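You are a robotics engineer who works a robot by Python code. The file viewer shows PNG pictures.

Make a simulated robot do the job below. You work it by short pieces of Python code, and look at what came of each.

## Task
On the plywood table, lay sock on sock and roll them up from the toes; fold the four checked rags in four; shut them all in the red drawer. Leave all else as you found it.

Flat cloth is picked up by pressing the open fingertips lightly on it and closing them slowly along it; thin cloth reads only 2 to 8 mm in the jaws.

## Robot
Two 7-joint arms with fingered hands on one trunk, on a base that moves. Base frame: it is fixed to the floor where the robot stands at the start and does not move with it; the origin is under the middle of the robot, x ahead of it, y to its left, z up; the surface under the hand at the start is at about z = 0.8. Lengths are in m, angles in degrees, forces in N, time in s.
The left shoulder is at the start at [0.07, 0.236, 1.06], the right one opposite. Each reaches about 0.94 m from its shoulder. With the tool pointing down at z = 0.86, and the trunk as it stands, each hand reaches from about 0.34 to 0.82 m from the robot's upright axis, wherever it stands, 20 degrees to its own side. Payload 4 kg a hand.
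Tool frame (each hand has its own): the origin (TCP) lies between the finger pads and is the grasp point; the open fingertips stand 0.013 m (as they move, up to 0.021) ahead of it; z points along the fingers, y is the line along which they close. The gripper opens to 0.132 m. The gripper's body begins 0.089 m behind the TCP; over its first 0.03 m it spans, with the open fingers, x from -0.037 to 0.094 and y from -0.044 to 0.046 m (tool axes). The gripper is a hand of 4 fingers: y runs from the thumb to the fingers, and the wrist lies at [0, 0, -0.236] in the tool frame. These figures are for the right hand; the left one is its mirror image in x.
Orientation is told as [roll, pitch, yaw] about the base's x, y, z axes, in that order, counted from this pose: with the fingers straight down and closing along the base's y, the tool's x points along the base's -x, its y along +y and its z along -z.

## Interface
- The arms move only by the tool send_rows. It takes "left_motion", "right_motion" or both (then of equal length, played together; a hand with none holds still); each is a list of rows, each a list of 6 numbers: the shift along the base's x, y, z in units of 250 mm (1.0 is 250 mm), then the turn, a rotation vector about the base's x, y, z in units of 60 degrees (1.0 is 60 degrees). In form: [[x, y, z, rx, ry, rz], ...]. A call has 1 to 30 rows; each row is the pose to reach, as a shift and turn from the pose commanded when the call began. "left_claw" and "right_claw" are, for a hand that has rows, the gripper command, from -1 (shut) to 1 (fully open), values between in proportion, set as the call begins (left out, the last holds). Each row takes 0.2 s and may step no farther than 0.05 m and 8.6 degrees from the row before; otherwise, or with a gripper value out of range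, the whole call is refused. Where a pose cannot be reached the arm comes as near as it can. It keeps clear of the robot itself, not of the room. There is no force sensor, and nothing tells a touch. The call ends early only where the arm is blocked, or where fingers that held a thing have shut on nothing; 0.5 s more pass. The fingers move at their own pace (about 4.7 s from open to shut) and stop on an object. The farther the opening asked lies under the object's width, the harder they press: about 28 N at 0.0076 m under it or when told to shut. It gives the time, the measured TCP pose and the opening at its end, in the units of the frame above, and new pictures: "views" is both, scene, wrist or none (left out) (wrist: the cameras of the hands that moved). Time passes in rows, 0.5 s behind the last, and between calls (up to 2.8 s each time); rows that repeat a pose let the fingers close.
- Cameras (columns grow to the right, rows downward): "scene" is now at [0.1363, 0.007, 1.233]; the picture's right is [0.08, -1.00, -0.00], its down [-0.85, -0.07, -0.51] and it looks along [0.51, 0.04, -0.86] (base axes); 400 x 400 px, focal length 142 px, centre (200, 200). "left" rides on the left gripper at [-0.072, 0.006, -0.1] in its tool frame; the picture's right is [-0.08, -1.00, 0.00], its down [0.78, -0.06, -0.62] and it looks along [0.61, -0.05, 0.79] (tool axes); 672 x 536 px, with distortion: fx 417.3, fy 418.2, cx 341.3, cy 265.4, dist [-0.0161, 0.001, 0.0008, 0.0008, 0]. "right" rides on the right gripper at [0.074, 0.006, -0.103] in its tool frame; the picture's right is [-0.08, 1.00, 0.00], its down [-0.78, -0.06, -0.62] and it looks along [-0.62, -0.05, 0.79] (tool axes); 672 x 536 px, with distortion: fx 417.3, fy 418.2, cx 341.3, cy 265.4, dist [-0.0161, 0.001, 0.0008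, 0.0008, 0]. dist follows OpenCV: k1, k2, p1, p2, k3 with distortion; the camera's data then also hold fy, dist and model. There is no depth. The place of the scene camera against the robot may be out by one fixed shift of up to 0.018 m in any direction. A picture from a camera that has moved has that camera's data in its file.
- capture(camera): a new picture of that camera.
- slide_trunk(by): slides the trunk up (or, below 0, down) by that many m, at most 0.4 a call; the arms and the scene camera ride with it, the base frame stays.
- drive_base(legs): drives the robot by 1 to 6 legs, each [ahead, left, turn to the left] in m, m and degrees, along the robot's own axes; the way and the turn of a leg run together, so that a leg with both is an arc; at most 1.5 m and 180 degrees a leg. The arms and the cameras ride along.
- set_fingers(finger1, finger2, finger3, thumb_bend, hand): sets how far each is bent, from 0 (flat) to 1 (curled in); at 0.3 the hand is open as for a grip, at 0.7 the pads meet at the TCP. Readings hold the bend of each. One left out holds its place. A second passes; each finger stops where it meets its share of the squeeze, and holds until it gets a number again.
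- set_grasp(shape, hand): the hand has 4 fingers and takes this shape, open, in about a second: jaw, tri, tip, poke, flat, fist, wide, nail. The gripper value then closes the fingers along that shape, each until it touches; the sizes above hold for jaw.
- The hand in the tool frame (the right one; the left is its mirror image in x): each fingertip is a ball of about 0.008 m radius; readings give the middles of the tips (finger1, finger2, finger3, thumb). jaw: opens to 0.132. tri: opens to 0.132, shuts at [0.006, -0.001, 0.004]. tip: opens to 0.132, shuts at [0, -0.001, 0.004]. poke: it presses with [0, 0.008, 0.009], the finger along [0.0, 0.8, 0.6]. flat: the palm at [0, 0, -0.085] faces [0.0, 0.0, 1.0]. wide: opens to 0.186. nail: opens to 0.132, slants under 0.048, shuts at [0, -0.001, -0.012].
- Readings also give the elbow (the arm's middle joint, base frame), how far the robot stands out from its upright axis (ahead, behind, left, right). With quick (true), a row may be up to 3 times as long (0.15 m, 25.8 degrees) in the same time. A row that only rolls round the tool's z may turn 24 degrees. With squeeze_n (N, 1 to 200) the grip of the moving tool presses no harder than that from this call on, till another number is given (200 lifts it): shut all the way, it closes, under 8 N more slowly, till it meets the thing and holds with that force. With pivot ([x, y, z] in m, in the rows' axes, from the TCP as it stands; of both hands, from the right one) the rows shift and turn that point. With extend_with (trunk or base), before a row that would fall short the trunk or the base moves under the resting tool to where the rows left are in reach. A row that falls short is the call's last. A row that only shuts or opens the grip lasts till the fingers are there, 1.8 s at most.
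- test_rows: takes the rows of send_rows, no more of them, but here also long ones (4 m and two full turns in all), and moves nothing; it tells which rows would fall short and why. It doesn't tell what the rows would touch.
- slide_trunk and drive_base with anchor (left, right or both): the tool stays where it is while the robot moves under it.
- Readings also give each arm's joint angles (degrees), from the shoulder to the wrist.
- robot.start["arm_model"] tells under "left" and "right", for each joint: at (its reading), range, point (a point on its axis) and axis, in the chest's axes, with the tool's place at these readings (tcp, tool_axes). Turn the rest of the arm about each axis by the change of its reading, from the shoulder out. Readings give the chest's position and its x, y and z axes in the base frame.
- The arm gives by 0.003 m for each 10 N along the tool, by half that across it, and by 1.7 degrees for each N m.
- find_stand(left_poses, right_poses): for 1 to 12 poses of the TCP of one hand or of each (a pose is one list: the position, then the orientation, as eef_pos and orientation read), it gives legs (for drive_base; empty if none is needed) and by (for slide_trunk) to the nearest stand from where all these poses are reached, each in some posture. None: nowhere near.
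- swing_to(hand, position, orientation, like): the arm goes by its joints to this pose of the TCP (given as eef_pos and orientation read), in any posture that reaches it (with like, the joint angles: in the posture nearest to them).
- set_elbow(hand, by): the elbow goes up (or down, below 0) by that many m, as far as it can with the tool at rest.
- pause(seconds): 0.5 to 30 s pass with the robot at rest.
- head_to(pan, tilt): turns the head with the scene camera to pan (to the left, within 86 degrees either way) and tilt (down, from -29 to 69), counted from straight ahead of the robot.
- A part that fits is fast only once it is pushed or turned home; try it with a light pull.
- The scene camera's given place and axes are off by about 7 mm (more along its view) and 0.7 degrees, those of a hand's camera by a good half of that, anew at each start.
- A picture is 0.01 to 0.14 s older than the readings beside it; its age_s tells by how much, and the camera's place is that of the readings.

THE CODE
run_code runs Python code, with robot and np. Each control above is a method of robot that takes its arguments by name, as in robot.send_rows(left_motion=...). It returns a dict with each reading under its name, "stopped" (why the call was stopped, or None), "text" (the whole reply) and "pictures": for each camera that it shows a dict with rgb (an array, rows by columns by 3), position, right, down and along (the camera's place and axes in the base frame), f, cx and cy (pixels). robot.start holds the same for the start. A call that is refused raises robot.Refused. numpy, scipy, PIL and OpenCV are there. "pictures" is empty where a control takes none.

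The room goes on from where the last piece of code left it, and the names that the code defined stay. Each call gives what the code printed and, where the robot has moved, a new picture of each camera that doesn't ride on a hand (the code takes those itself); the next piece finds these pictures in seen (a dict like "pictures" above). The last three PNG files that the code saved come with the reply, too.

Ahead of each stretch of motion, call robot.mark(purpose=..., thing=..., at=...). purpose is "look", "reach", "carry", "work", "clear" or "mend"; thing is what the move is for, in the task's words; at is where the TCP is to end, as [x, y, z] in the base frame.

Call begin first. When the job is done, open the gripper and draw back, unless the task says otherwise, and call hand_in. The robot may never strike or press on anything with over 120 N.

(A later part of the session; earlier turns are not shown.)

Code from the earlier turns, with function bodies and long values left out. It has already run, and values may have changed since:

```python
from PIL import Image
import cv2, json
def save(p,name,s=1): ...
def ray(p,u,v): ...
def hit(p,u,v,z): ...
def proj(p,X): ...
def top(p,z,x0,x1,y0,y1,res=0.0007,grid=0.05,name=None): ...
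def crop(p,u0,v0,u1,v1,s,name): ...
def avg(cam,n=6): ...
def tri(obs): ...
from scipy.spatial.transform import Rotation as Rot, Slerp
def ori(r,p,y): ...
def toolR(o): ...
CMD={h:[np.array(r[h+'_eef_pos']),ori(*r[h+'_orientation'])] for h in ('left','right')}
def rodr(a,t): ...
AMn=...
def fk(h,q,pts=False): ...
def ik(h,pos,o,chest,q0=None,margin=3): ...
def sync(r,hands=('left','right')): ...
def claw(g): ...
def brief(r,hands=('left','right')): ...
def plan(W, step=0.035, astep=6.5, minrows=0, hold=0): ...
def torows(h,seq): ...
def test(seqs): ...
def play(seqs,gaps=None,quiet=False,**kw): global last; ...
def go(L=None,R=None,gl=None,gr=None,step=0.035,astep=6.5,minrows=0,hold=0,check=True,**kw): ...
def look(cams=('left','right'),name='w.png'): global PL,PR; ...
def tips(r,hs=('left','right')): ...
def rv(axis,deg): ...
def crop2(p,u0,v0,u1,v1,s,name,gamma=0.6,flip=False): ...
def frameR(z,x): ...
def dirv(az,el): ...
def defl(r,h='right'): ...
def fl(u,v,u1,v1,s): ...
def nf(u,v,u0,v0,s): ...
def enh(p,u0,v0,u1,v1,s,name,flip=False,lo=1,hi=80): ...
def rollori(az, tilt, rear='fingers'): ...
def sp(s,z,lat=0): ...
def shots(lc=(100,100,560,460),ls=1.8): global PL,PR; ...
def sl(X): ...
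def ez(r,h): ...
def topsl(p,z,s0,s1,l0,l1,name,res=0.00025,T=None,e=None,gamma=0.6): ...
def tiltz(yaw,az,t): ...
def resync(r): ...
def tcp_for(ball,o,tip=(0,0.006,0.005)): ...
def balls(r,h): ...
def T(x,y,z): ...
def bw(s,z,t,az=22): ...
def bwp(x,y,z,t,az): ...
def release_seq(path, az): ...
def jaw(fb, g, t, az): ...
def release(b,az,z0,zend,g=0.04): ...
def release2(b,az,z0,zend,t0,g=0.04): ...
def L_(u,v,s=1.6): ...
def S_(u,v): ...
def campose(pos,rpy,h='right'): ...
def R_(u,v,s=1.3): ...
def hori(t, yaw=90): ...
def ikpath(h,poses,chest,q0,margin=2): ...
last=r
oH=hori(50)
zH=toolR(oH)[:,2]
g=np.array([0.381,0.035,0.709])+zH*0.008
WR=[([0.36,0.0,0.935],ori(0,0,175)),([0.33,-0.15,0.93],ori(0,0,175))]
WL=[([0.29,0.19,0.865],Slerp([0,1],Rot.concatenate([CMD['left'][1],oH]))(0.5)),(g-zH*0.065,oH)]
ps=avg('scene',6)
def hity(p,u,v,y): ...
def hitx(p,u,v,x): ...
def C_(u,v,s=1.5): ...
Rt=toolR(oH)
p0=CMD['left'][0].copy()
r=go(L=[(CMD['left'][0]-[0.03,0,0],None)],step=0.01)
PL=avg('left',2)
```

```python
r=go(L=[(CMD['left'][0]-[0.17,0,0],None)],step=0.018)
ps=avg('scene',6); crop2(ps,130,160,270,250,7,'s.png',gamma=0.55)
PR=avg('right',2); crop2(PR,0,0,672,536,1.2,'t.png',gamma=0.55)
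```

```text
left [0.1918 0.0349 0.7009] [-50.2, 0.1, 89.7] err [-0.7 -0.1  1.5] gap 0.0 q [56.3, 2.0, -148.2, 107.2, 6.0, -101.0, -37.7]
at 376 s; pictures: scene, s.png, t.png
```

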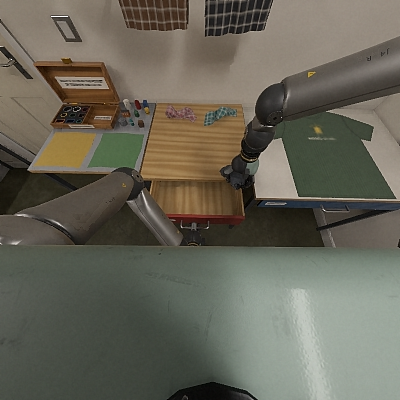

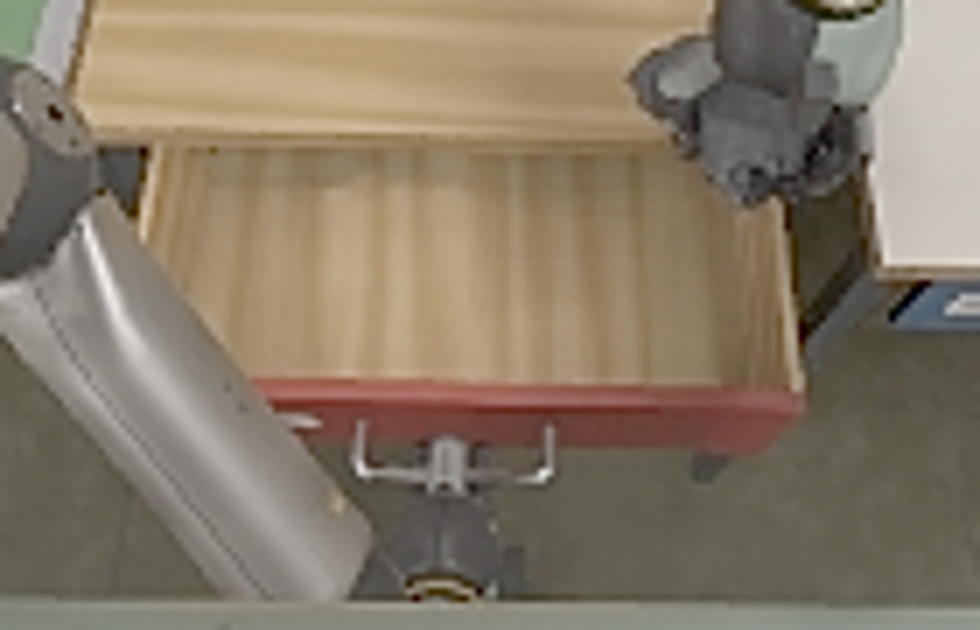

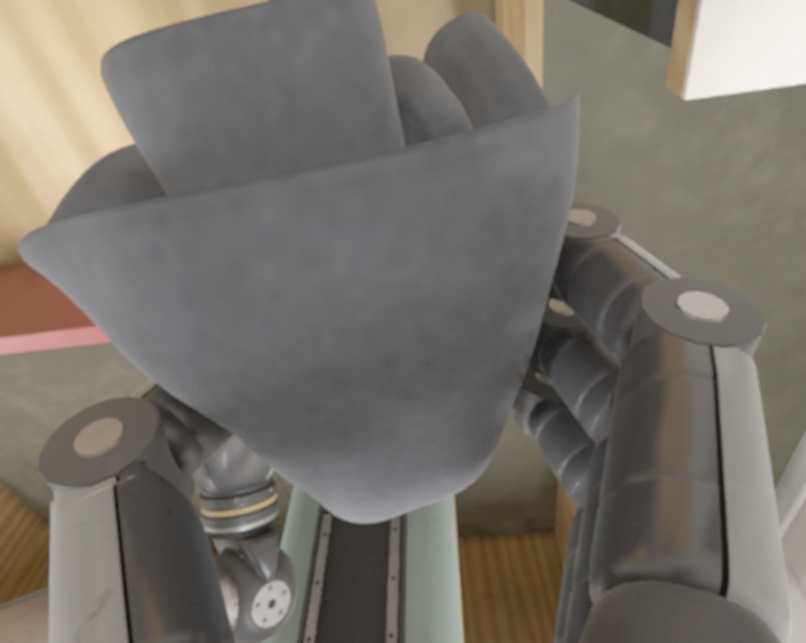

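```python
for d,t in ((0.05,50),(0.08,50),(0.1,50),(0.08,42),(0.1,40)):
    bar=CMD['left'][0]-zH*0.004
    o=hori(t)
    s=plan({'left':[(bar-[d,0,0]+toolR(o)[:,2]*0.004,o)]},0.015,7)
    print(d,t,test(s)[:200])
```

```text
0.05 50 every row is in reach
0.08 50 every row is in reach
0.1 50 every row is in reach
0.08 42 every row is in reach
0.1 40 every row is in reach
at 376 s; pictures: scene
```

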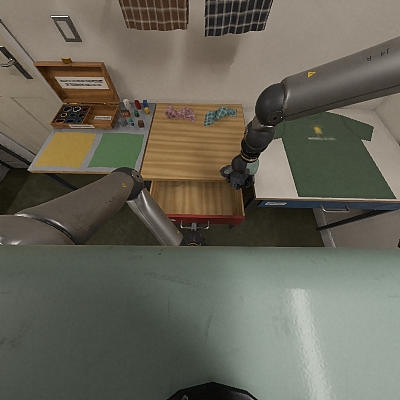

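```python
robot.mark(purpose='work',thing='red drawer: pull open',at=list(np.round(CMD['left'][0]-[0.09,0,0],3)))
for k in range(2):
    r=go(L=[(CMD['left'][0]-[0.045,0,0],None)],step=0.012)
    if r['left_eef_pos'][0]-CMD['left'][0][0]>0.002 or r['stopped']: print('stop'); break
ps=avg('scene',6); crop2(ps,130,160,270,250,7,'s.png',gamma=0.55)
PL=avg('left',2); crop2(PL,0,0,672,536,1.0,'t.png',gamma=0.55)
```

```text
left [0.1468 0.0347 0.7009] [-50.2, 0.1, 89.7] err [-0.7 -0.3  1.5] gap 0.0 q [51.4, 0.6, -148.0, 107.7, -0.6, -106.4, -31.4]
left [0.1015 0.0345 0.701 ] [-50.1, 0.2, 89.7] err [-1.  -0.5  1.6] gap 0.0 q [45.9, -0.6, -148.0, 107.4, -5.9, -111.4, -26.5]
at 379 s; pictures: scene, s.png, t.png
```

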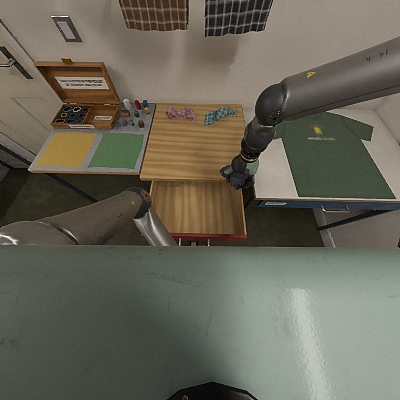

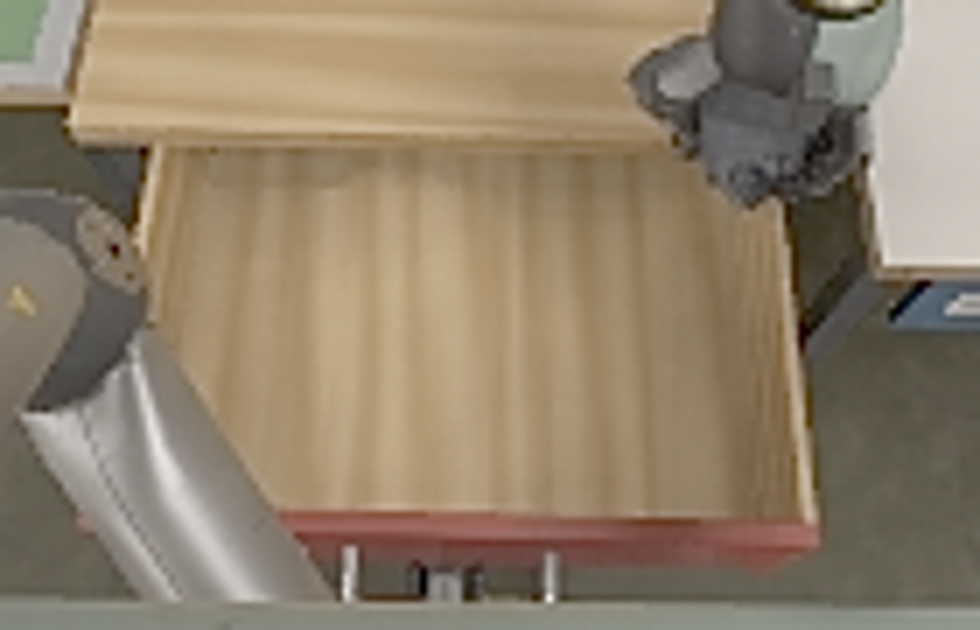

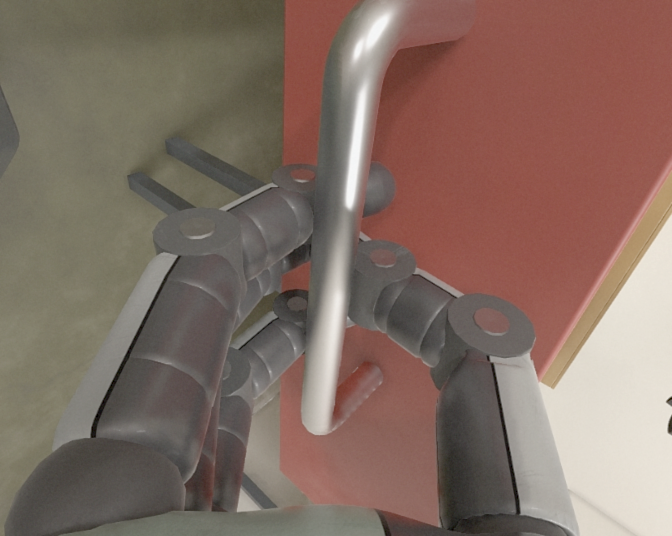

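```python
robot.mark(purpose='look',thing='the other two checked rags',at=list(np.round(CMD['left'][0],3)))
r=robot.head_to(pan=0,tilt=22); last=r
ps=avg('scene',10); PS_up=ps; save(ps,'s.png',2.6)
crop2(ps,130,90,280,200,7,'t.png',gamma=0.7)
```

```text
at 380 s; pictures: scene, s.png, t.png
```

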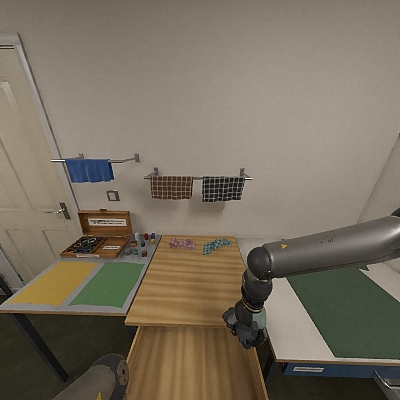

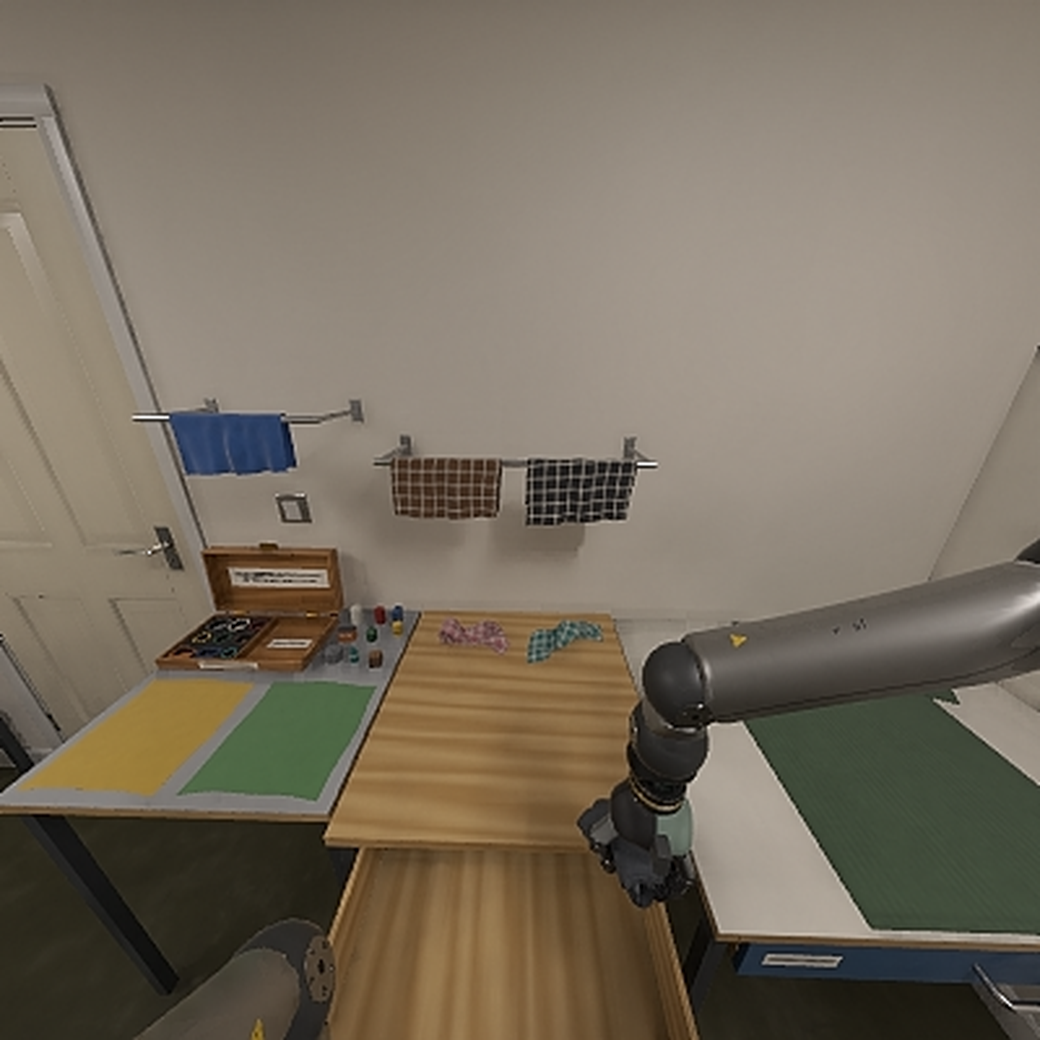

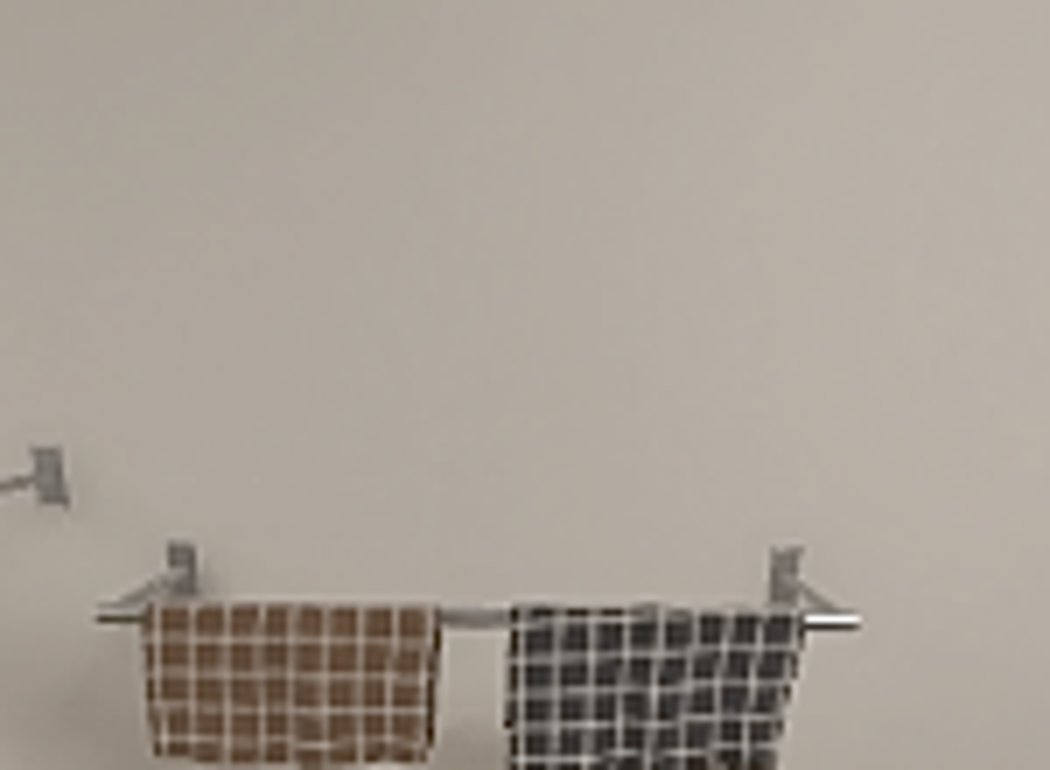

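```python
print(PS_up['position'],PS_up['along'],PS_up['right'],PS_up['down'])
crop2(PS_up,135,160,260,215,8,'t.png',gamma=0.7)
def scam(chest):
    q=dict(PS_up); a=np.array([0.4034,-0.0013,-0.915]); rgt=np.array([-0.001,-1,0.001]); rgt-=a*(rgt@a); rgt/=np.linalg.norm(rgt)
    q['position']=np.array(chest)+[0.1197,0.0014,0.1647]; q['along']=a; q['right']=rgt; q['down']=np.cross(a,rgt); return q
c1=scam([0.0874,0.0033,1.2753]); c2=scam([-0.1134,0.0033,1.275]); c0=scam([0.0875,0.0011,1.1742])
U=lambda u,v:(u/2.6-0.5,v/2.6-0.5)
print('brown LL',tri([(PS_up,*U(395,515)),(c1,110,53),(c0,208/2.2,8/2.2)]))
print('brown LR',tri([(PS_up,*U(500,517)),(c1,186,55),(c0,400/2.2,10/2.2)]))
print('dark LL',tri([(PS_up,*U(526,524)),(c1,207,61),(c0,456/2.2,36/2.2)]))
print('dark LR',tri([(PS_up,*U(629,520)),(c2,637/2.4,70/2.4),(c0,646/2.2,10/2.2)]))
for x in (0.82,0.85,0.88): print(x,[np.round(hitx(PS_up,*U(*a),x)[1:],3) for a in [(375,463),(392,459),(502,459),(526,459),(636,460),(658,464)]])
print([np.round(hitx(PS_up,*U(*a),1.05)[1:],3) for a in [(405,443),(630,444)]])
```

```text
[ 5.6000e-02 -1.0000e-03  1.5142e+00] [ 9.265e-01  9.000e-04 -3.763e-01] [ 7.e-04 -1.e+00 -7.e-04] [-3.763e-01  4.000e-04 -9.265e-01]
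brown LL (array([0.855 , 0.2972, 1.203 ]), [array([-0.5,  0.4]), array([ 3.1, -0.3]), array([-3.1, -1.3])])
brown LR (array([0.8513, 0.0506, 1.2004]), [array([-0.2,  0.2]), array([ 0.2, -0.6]), array([0.3, 0. ])])
dark LL (array([ 0.8646, -0.0174,  1.1779]), [array([1. , 0.1]), array([-1.1, -0. ]), array([-0.7, -0.5])])
dark LR (array([ 0.8221, -0.2435,  1.207 ]), [array([ 0.3, -0.1]), array([-0.9,  0.4]), array([ 0.5, -0.1])])
0.82 [array([0.308, 1.336]), array([0.271, 1.345]), array([0.04 , 1.345]), array([-0.01 ,  1.345]), array([-0.241,  1.343]), array([-0.288,  1.334])]
0.85 [array([0.32, 1.33]), array([0.281, 1.338]), array([0.042, 1.338]), array([-0.011,  1.338]), array([-0.25 ,  1.336]), array([-0.3  ,  1.327])]
0.88 [array([0.332, 1.323]), array([0.292, 1.332]), array([0.043, 1.332]), array([-0.011,  1.332]), array([-0.26 ,  1.329]), array([-0.311,  1.32 ])]
[array([0.312, 1.337]), array([-0.292,  1.334])]
at 380 s; pictures: t.png
```

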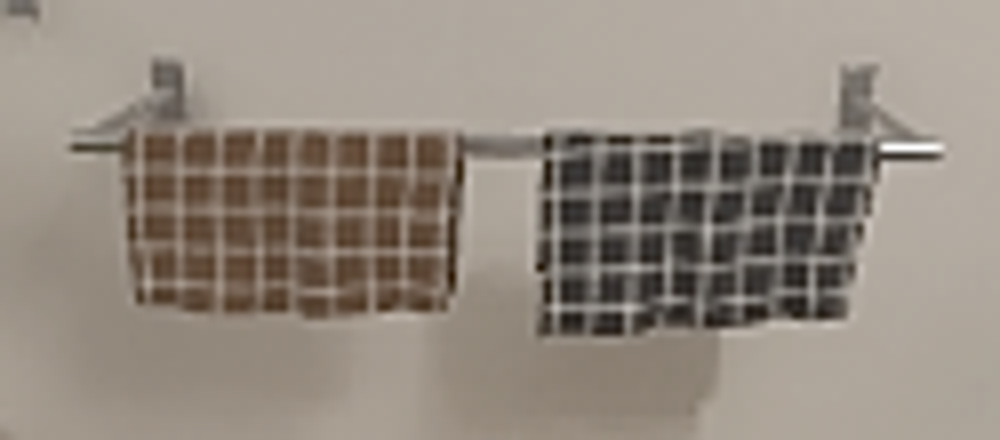

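```python
robot.mark(purpose='look',thing='red drawer',at=list(np.round(CMD['right'][0],3)))
r=robot.head_to(pan=0,tilt=52); last=r
ps=avg('scene',10); PS_d=ps
a=ps['rgb'][190:300,135:265].astype(np.float32); a=cv2.resize(a,None,fx=8,fy=8,interpolation=cv2.INTER_CUBIC)
a=np.clip((a-40)*1.7,0,255).astype(np.uint8); Image.fromarray(a).save('s.png')
a=PS_up['rgb'][310:400,115:280].astype(np.float32); a=cv2.resize(a,None,fx=7,fy=7,interpolation=cv2.INTER_CUBIC)
a=np.clip((a-30)*1.7,0,255).astype(np.uint8); Image.fromarray(a).save('t.png')
PR=avg('right',4); crop2(PR,336,0,672,200,3,'w.png',gamma=1.0)
print(ps['position'])
```

```text
[ 3.0000e-02 -9.0000e-04  1.4583e+00]
at 382 s; pictures: scene, s.png, t.png, w.png
```

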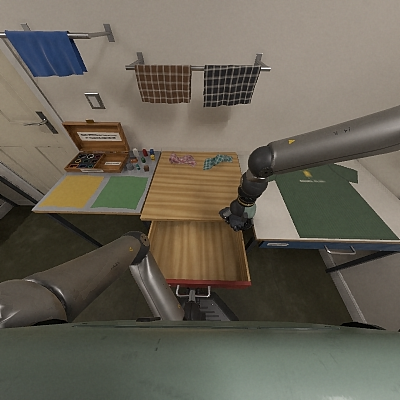

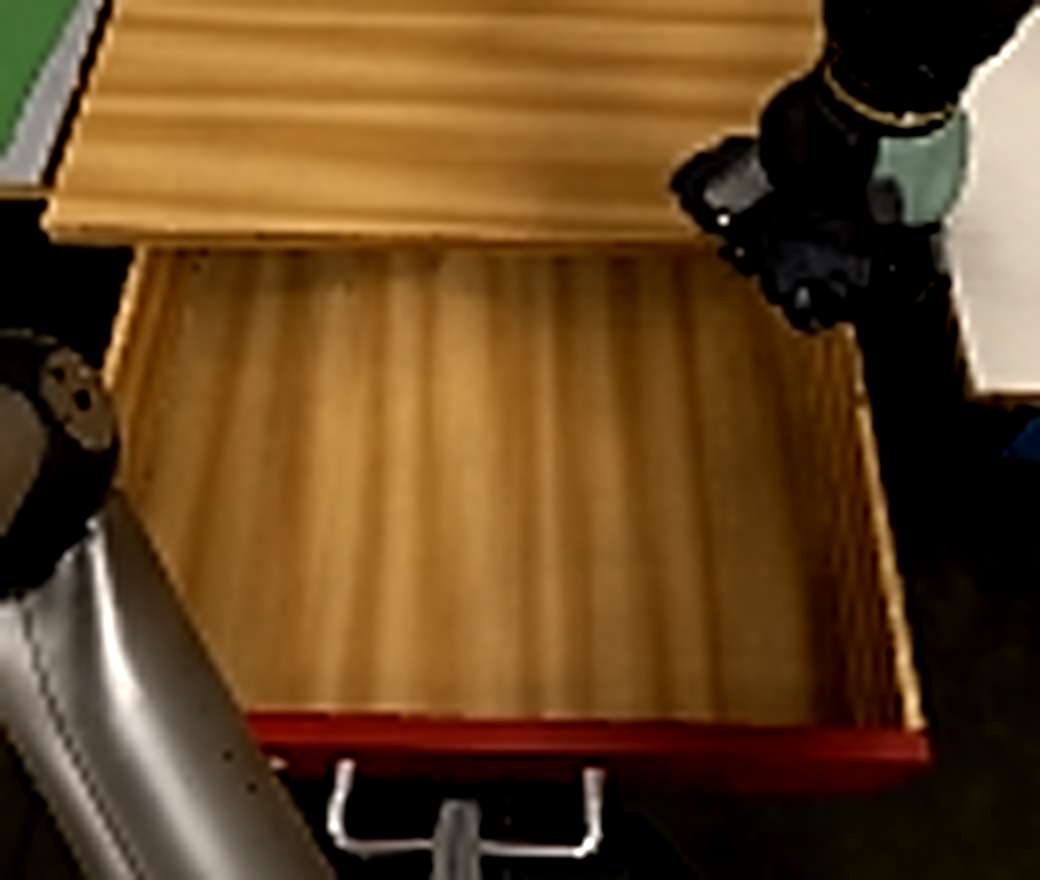

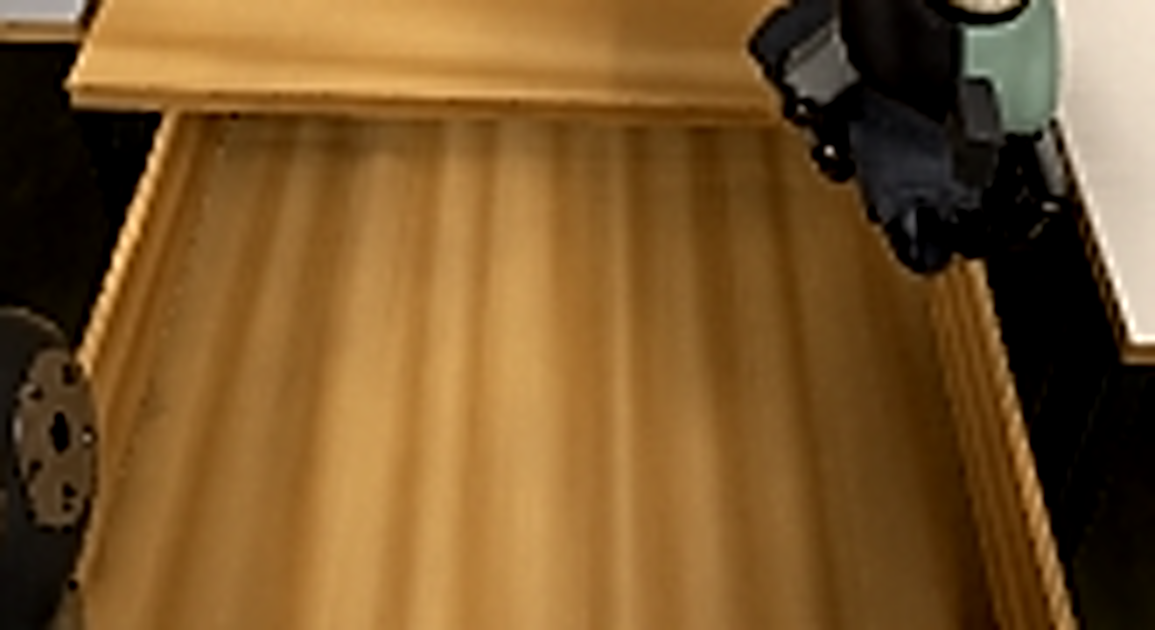

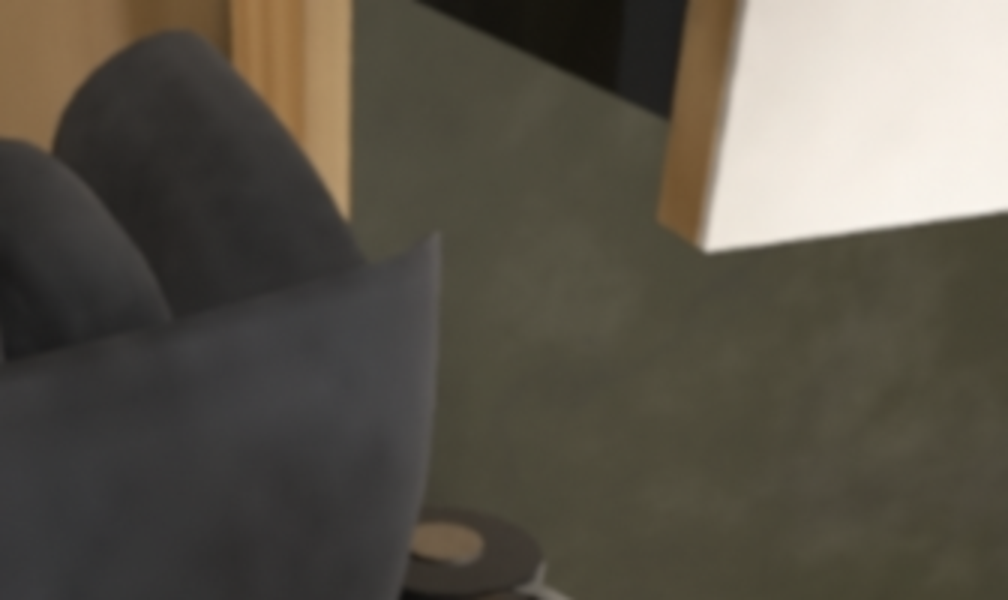

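```python
def plane_line(p,uv1,uv2):
    n=np.cross(ray(p,*uv1),ray(p,*uv2)); n/=np.linalg.norm(n); return n,n@np.array(p['position'])
def xline(pts):
    # line parallel to x: each obs gives a ray; project on the yz plane and intersect
    A=[];b=[]
    for p,u,v in pts:
        d=ray(p,u,v); o=np.array(p['position']); n=np.array([-d[2],d[1]]); n/=np.linalg.norm(n); A.append(n); b.append(n@o[1:])
    return np.linalg.lstsq(np.array(A),np.array(b),rcond=None)[0].round(4)
D=lambda u,v:(135+u/8-0.5,190+v/8-0.5)
W=lambda u,v:(336+u/3-0.5,v/3-0.5)
print('floor junction',xline([(PS_d,*D(812,690)),(PS_d,*D(800,480)),(PR,*W(230,30))]))
print('wall top inner',xline([(PS_d,*D(905,720)),(PS_d,*D(865,480)),(PR,*W(303,60))]))
print('wall top outer',xline([(PS_d,*D(922,720)),(PS_d,*D(878,480)),(PR,*W(351,60))]))
print('front top inner edge',hit(PS_d,*D(600,718),0.762),hit(PS_d,*D(928,750),0.762))
print('left wall top',hit(PS_d,*D(140,255),0.75),hit(PS_d,*D(115,360),0.75))
print('table edge',hit(PS_d,*D(48,222),0.80),hit(PS_d,*D(600,232),0.80))
```

```text
floor junction [-0.2356  0.4583]
wall top inner [-0.2165  0.7331]
wall top outer [-0.2286  0.7228]
front top inner edge [ 0.13537588 -0.04161095  0.762     ] [ 0.12039509 -0.21622517  0.762     ]
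left wall top [0.42663485 0.27200649 0.75      ] [0.34739295 0.27212596 0.75      ]
table edge [0.42376033 0.31986963 0.8       ] [ 0.41615939 -0.05100082  0.8       ]
at 382 s; pictures: none, as the robot has not moved
```

```python
T=lambda u,v:(115+u/7-0.5,310+v/7-0.5)
print(PR['position'])
for y in (-0.2,-0.205,-0.21,-0.215):
    print(y,'R top',hity(PR,*W(303,60),y)[2].round(3),'R floor',hity(PR,*W(230,30),y)[2].round(3),'| up top',hity(PS_up,*T(1050,600),y)[2].round(3),'up floor',hity(PS_up,*T(988,600),y)[2].round(3),hity(PS_up,*T(930,300),y)[2].round(3),'| d',hity(PS_d,*D(848,700),y)[2].round(3))
for y in (0.255,0.26,0.265):
    print(y,'left floor',hity(PS_up,*T(225,125),y)[2].round(3),hity(PS_up,*T(150,420),y)[2].round(3),'top',hity(PS_up,*T(182,115),y)[2].round(3),hity(PS_up,*T(100,340),y)[2].round(3))
```

```text
[ 0.4013 -0.1638  1.0333]
-0.2 R top 0.827 R floor 0.747 | up top 0.789 up floor 0.674 0.694 | d 0.674
-0.205 R top 0.799 R floor 0.708 | up top 0.771 up floor 0.652 0.673 | d 0.654
-0.21 R top 0.77 R floor 0.669 | up top 0.753 up floor 0.631 0.652 | d 0.635
-0.215 R top 0.742 R floor 0.629 | up top 0.735 up floor 0.61 0.632 | d 0.615
0.255 left floor 0.695 0.677 top 0.785 0.798
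0.26 left floor 0.679 0.66 top 0.771 0.784
0.265 left floor 0.663 0.644 top 0.757 0.77
at 382 s; pictures: none, as the robot has not moved
```

```python
def ikbest(h,p,o,chest,n=10,seed=0,margin=3):
    rng=np.random.default_rng(seed); m=AMn[h]; out=[]
    for k in range(n):
        q0=rng.uniform(m['rng'][:,0],m['rng'][:,1])*0.7 if k else None
        q,e=ik(h,p,o,chest,q0,margin)
        if e<1:
            _,_,pts=fk(h,q,True)
            if not any(np.abs(q-a[0]).max()<25 for a in out): out.append((q,pts[3]+chest))
    return [(np.round(q).astype(int).tolist(),np.round(el,2).tolist()) for q,el in out]
for cz in (1.1,1.27):
  for a in (20,35,50):
    o=hori(90+a); ch=np.array([0.12,0.0,cz])
    print(cz,a,'L',ikbest('left',[0.85,0.27,1.22],o,ch,6))
    print('      R',ikbest('right',[0.85,0.06,1.22],o,ch,6))
```

```text
1.1 20 L [([83, 60, -82, 112, 29, -46, -116], [0.39, 0.52, 1.08]), ([38, 22, -10, 112, 4, -39, -158], [0.41, 0.36, 0.87]), ([41, -17, 21, 112, -18, -42, 169], [0.43, 0.14, 0.87]), ([56, 51, -46, 112, 21, -43, -131], [0.39, 0.49, 0.99])]
      R [([120, 4, -112, 89, -46, -79, -23], [0.49, -0.23, 1.26]), ([101, 8, -107, 87, 56, -76, -127], [0.53, -0.26, 1.16]), ([87, 6, -92, 85, 67, -65, -153], [0.53, -0.24, 1.08]), ([53, -13, -46, 88, 53, -31, 166], [0.47, -0.13, 0.92])]
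1.1 35 L [([75, 53, -83, 103, 54, -31, -132], [0.41, 0.49, 1.04]), ([36, 25, -18, 106, 18, -17, -160], [0.4, 0.37, 0.86]), ([38, -17, 24, 106, -24, -18, 169], [0.42, 0.14, 0.86]), ([53, 46, -51, 105, 41, -24, -142], [0.4, 0.47, 0.96])]
      R [([121, -5, -127, 83, -43, -89, -10], [0.49, -0.18, 1.26]), ([112, -4, -140, 76, 74, -85, -114], [0.51, -0.19, 1.21]), ([72, 1, -80, 77, 70, -34, -163], [0.52, -0.21, 1.0]), ([46, -15, -40, 83, 42, -6, 169], [0.44, -0.13, 0.89])]
1.1 50 L [([64, 44, -74, 90, 64, -11, -136], [0.43, 0.45, 0.99]), ([39, 26, -26, 95, 30, 6, -156], [0.41, 0.37, 0.87]), ([37, -13, 22, 96, -25, 7, 169], [0.42, 0.17, 0.85])]
      R [([117, -13, -137, 72, -43, -100, -1], [0.49, -0.14, 1.23]), ([69, -3, -79, 62, 73, -12, -155], [0.51, -0.19, 0.98]), ([44, -19, -31, 74, 31, 20, 169], [0.43, -0.11, 0.89])]
1.27 20 L [([73, 54, -101, 105, 61, -36, -128], [0.4, 0.5, 1.2]), ([20, 25, -16, 108, 17, -18, -161], [0.32, 0.37, 0.98]), ([23, -19, 25, 108, -25, -19, 169], [0.34, 0.14, 0.98]), ([39, 48, -53, 107, 43, -25, -142], [0.36, 0.48, 1.09])]
      R [([106, -4, -125, 86, -43, -91, -12], [0.52, -0.19, 1.35]), ([106, -4, -141, 85, 45, -91, -84], [0.52, -0.19, 1.34]), ([56, 1, -78, 80, 71, -33, -166], [0.48, -0.21, 1.08]), ([32, -14, -42, 85, 44, -8, 169], [0.38, -0.13, 1.0])]
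1.27 35 L [([57, 46, -86, 92, 70, -16, -133], [0.41, 0.46, 1.13]), ([22, 26, -25, 98, 30, 5, -157], [0.33, 0.38, 0.99]), ([22, -14, 23, 98, -26, 5, 169], [0.34, 0.16, 0.97])]
      R [([102, -12, -135, 74, -44, -101, -2], [0.52, -0.14, 1.32]), ([48, -4, -70, 68, 68, -6, -163], [0.45, -0.18, 1.05]), ([28, -18, -33, 76, 32, 18, 169], [0.36, -0.11, 1.0])]
1.27 50 L [([43, 33, -63, 75, 68, 11, -133], [0.41, 0.4, 1.06]), ([28, 21, -28, 82, 39, 27, -152], [0.36, 0.35, 0.99]), ([26, -11, 25, 83, -31, 29, 164], [0.36, 0.18, 0.98])]
      R [([93, -19, -144, 54, -51, -108, 11], [0.51, -0.1, 1.26]), ([45, -14, -56, 47, 66, 27, -156], [0.43, -0.12, 1.05])]
at 382 s; pictures: none, as the robot has not moved
```

```python
pL=CMD['left'][0].copy()
opts={
'up':[(pL-zH*0.035,oH),([0.085,0.08,0.79],hori(48)),([0.16,0.16,0.83],hori(45)),([0.30,0.24,0.89],hori(45)),([0.42,0.28,1.0],hori(60))],
'up2':[(pL-zH*0.035,oH),([0.085,0.04,0.80],hori(45)),([0.17,0.06,0.83],hori(35)),([0.33,0.16,0.88],hori(35)),([0.46,0.26,1.0],hori(55))],
'side':[(pL-zH*0.035,oH),([0.08,0.2,0.73],hori(50)),([0.12,0.37,0.76],hori(50)),([0.30,0.37,0.88],hori(50)),([0.42,0.30,1.0],hori(60))],
}
for k,W_ in opts.items():
    s=plan({'left':W_},0.03,7); print(k,len(s['left']),test(s)[:300])
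oR=ori(0,0,178)
WR=[([0.235,-0.095,0.83],oR),([0.225,-0.088,0.71],oR),([0.225,-0.122,0.676],oR)]
print(test(plan({'right':WR},0.03,7))[:300])
```

```text
up 20 left hand would fall short: row 1, 2, 3, 4, 5, 6, 7, 11, 12, 13, 14, 15, 16, 17, 18, 19, 20 (row 1: joint 3, 6 at its end (1 is at the shoulder); short by 0.003 m and 1.0 degrees; another posture of the arm reaches the last pose; with extend_with the robot looks for a place from which the rows are i
up2 21 left hand would fall short: row 1, 2, 3, 4, 5, 21 (row 1: joint 3, 6 at its end (1 is at the shoulder); short by 0.003 m and 1.0 degrees; another posture of the arm reaches the last pose; with extend_with the robot looks for a place from which the rows are in reach)
side 26 left hand would fall short: row 1, 2, 3, 4, 5, 6, 7, 8, 9, 10, 11, 12, 13, 14, 15, 16, 17, 18, 19, 20, 21, 22, 23, 24, 25, 26 (row 1: joint 3, 6 at its end (1 is at the shoulder); short by 0.007 m and 0.0 degrees; another posture of the arm reaches the last pose; with extend_with the robot looks for
every row is in reach
at 382 s; pictures: scene
```

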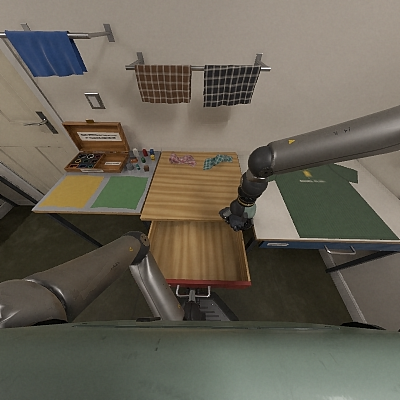

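```python
opts={
'a':[([0.082,0.035,0.722],hori(42)),([0.083,0.035,0.78],hori(30)),([0.15,0.05,0.825],hori(20)),([0.30,0.16,0.87],hori(20)),([0.45,0.26,0.98],hori(40))],
'b':[([0.084,0.035,0.72],hori(44)),([0.085,0.02,0.78],hori(34)),([0.16,0.02,0.82],hori(25)),([0.33,0.14,0.87],hori(25)),([0.48,0.26,0.98],hori(40))],
'c':[([0.084,0.035,0.72],hori(43)),([0.085,0.05,0.79],hori(28)),([0.17,0.10,0.82],hori(12)),([0.33,0.2,0.87],hori(10)),([0.48,0.27,0.97],hori(30))],
}
for k,W_ in opts.items():
    s=plan({'left':W_},0.03,7); print(k,len(s['left']),test(s)[:300])
```

```text
a 20 left hand would fall short: row 19, 20 (row 19: the arm would meet the robot's body; short by 0.021 m and 2.0 degrees; another posture of the arm reaches the last pose; with extend_with the robot looks for a place from which the rows are in reach)
b 21 left hand would fall short: row 21 (row 21: the arm would meet the robot's body; short by 0.011 m and 1.0 degrees; another posture of the arm reaches the last pose; with extend_with the robot looks for a place from which the rows are in reach)
c 20 left hand would fall short: row 18, 19, 20 (row 18: the arm would meet the robot's body; short by 0.029 m and 3.0 degrees; another posture of the arm reaches the last pose; with extend_with the robot looks for a place from which the rows are in reach)
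at 382 s; pictures: scene
```

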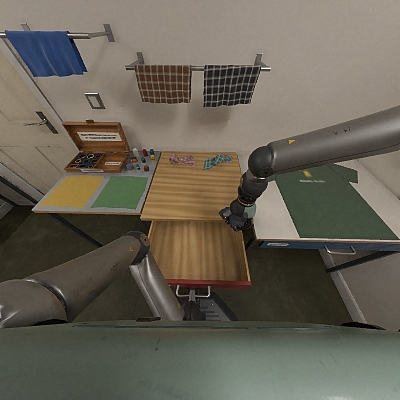

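```python
robot.mark(purpose='carry',thing='sock roll into the red drawer (left hand lets go of the handle)',at=[0.225,-0.122,0.676])
r=go(L=[(pL+[-0.002,0,0.001],hori(48))],R=[([0.255,-0.105,0.87],ori(0,0,177))],gl=0.034,minrows=6,step=0.03)
WL=[([0.082,0.035,0.722],hori(42)),([0.083,0.045,0.78],hori(30)),([0.15,0.08,0.828],hori(20)),([0.29,0.17,0.865],hori(20))]
WR=[([0.24,-0.098,0.84],oR),([0.23,-0.092,0.80],oR),([0.226,-0.089,0.76],oR),([0.225,-0.088,0.722],oR)]
r=go(L=WL,R=WR,step=[0.012,0.025,0.03,0.03],astep=6)
PL=avg('left',3); crop2(PL,0,0,672,536,1.4,'t.png',gamma=0.55)
PR=avg('right',2); crop2(PR,0,0,672,536,1.2,'w.png',gamma=0.55)
```

```text
left [0.0972 0.035  0.7016] [-47.8, 0.1, 89.6] err [-3.3  0.   1.2] gap 0.0381 q [42.6, 4.7, -139.8, 108.6, -20.9, -110.8, -20.4]
right [ 0.2531 -0.1052  0.8717] [-0.2, -0.2, 177.1] err [-1.9 -0.2  1.7] gap 0.0384 q [105.3, 21.3, -126.8, 126.7, -56.3, -5.9, -78.3]
left [0.288  0.1702 0.8664] [-20.0, 0.2, 89.9] err [-2.   0.2  1.4] gap 0.0338 q [5.5, 35.8, -49.0, 136.0, 50.2, -103.7, -172.1]
right [ 0.2227 -0.0877  0.7237] [0.0, -0.1, 178.2] err [-2.3  0.3  1.7] gap 0.0384 q [79.0, 18.1, -126.4, 111.1, -55.3, -23.4, -89.1]
at 388 s; pictures: scene, t.png, w.png
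```

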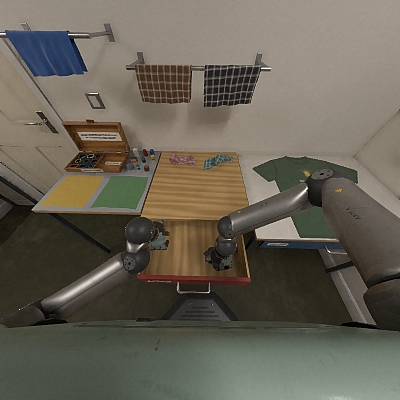

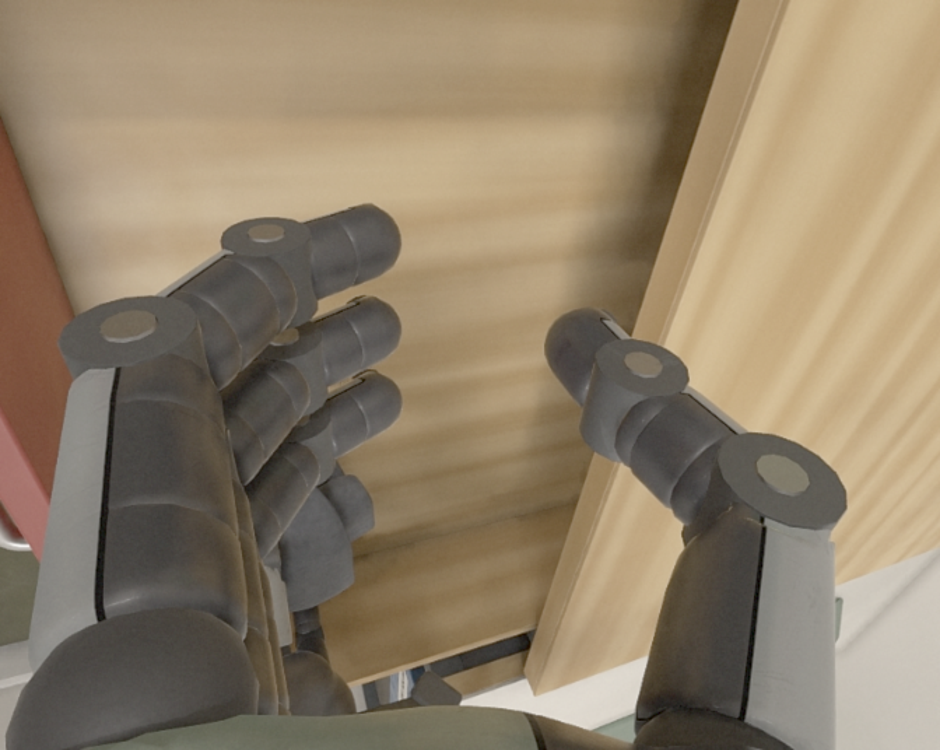

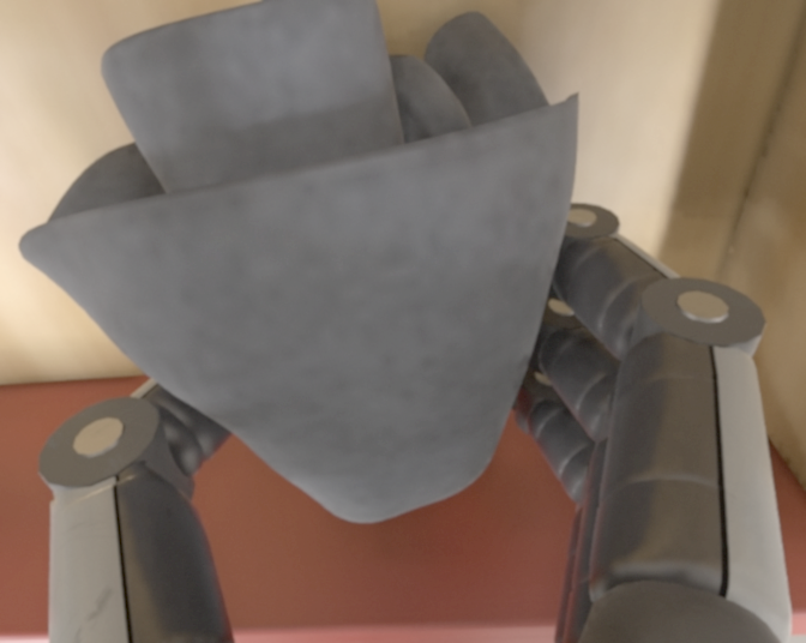

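```python
print(xline([(PR,*C_(790,100,1.2)),(PR,*C_(727,252,1.2)),(PL,*C_(365,553,1.4)),(PL,*C_(565,506,1.4))]))
for z in (0.65,0.655,0.66,0.665): print(z,hit(PR,*C_(770,148,1.2),z),hit(PR,*C_(70,381,1.2),z),hit(PL,*C_(460,530,1.4),z))
print(hit(PR,*C_(100,636,1.2),0.762))
```

```text
[-0.2235  0.6391]
0.65 [ 0.22040342 -0.21730677  0.65      ] [0.13825129 0.09212234 0.65      ] [ 0.37972586 -0.20606316  0.65      ]
0.655 [ 0.22254334 -0.21387687  0.655     ] [0.14271979 0.08678157 0.655     ] [ 0.3776143  -0.19877277  0.655     ]
0.66 [ 0.22468327 -0.21044697  0.66      ] [0.14718829 0.0814408  0.66      ] [ 0.37550273 -0.19148237  0.66      ]
0.665 [ 0.2268232  -0.20701708  0.665     ] [0.15165679 0.07610003 0.665     ] [ 0.37339116 -0.18419198  0.665     ]
[0.12462756 0.02643638 0.762     ]
at 388 s; pictures: none, as the robot has not moved
```

```python
robot.mark(purpose='carry',thing='sock roll into the red drawer',at=[0.222,-0.125,0.679])
r=go(R=[([0.224,-0.092,0.705],oR),([0.223,-0.112,0.689],oR),([0.222,-0.127,0.679],oR)],step=0.009)
print(defl(r))
PL=avg('left',3); crop2(PL,150,250,400,536,3,'t.png',gamma=0.55)
PR=avg('right',2); crop2(PR,0,0,672,536,1.2,'w.png',gamma=0.55)
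```

```text
right [ 0.2205 -0.1278  0.6806] [-0.2, -0.2, 178.2] err [-1.5 -0.8  1.6] gap 0.0384 q [72.9, 24.8, -127.1, 107.2, -50.3, -26.9, -100.4]
0.9899494936611085
at 390 s; pictures: scene, t.png, w.png
```

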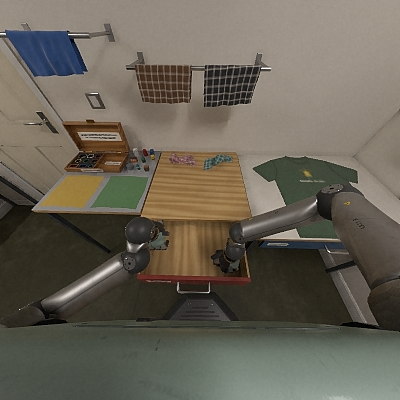

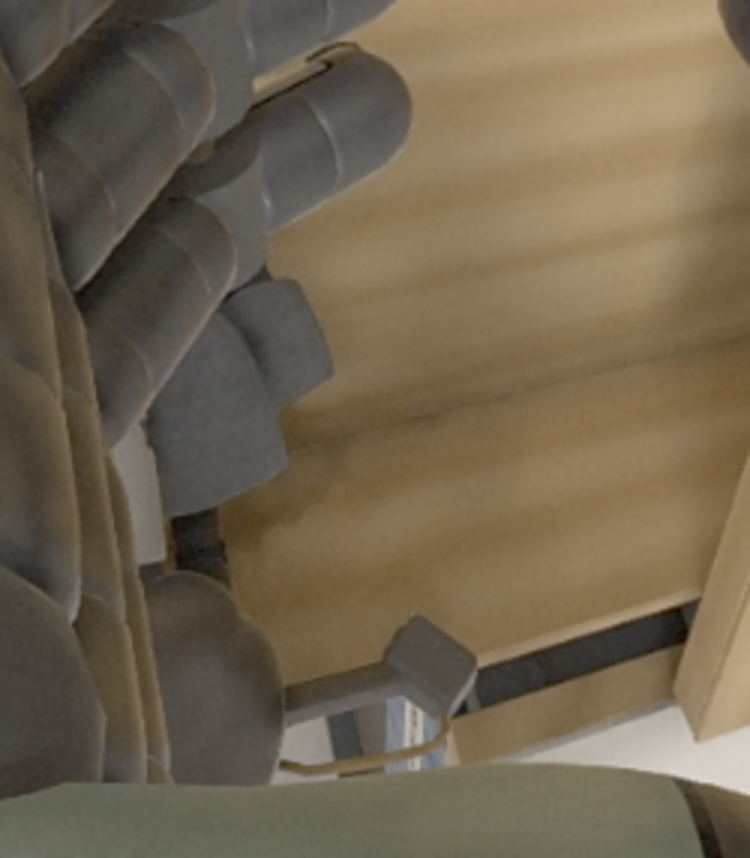

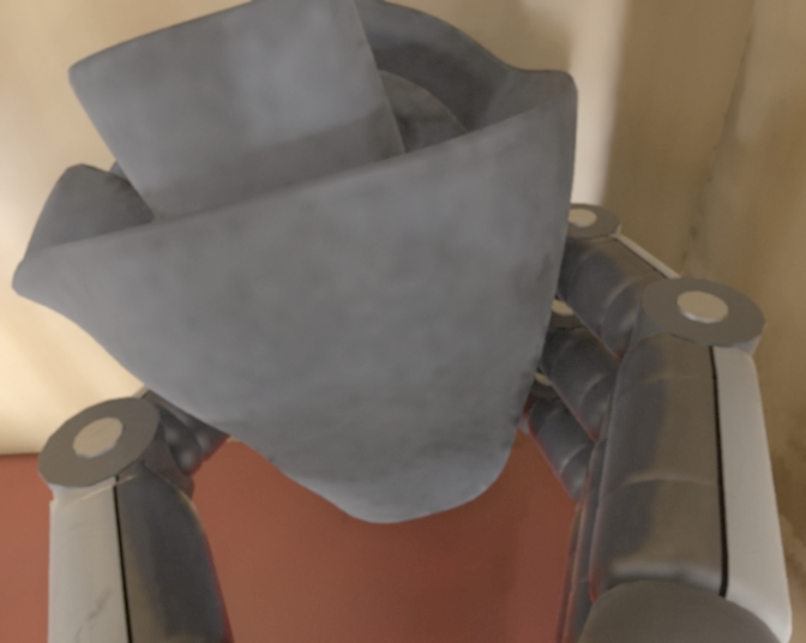

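```python
robot.mark(purpose='clear',thing='sock roll',at=[0.25,-0.11,0.84])
r=go(R=[([0.222,-0.114,0.681],oR)],gr=0.10,minrows=9)
PR=avg('right',2); crop2(PR,0,0,672,536,1.0,'w0.png',gamma=0.55)
r=go(R=[([0.222,-0.113,0.74],oR),([0.24,-0.112,0.82],oR)],step=[0.012,0.025])
PR=avg('right',2); crop2(PR,0,0,672,536,1.4,'w.png',gamma=0.55)
PL=avg('left',3); crop2(PL,150,250,400,536,3,'t.png',gamma=0.55)
```

```text
right [ 0.2199 -0.114   0.6825] [0.0, -0.2, 178.2] err [-2.1  0.   1.5] gap 0.0982 q [72.6, 22.8, -126.2, 106.6, -51.8, -26.8, -98.4]
right [ 0.238  -0.1126  0.8214] [0.1, -0.1, 177.9] err [-2.  -0.6  1.4] gap 0.0982 q [88.3, 26.6, -118.1, 123.3, -66.1, -16.8, -84.5]
at 394 s; pictures: scene, w0.png, w.png, t.png
```

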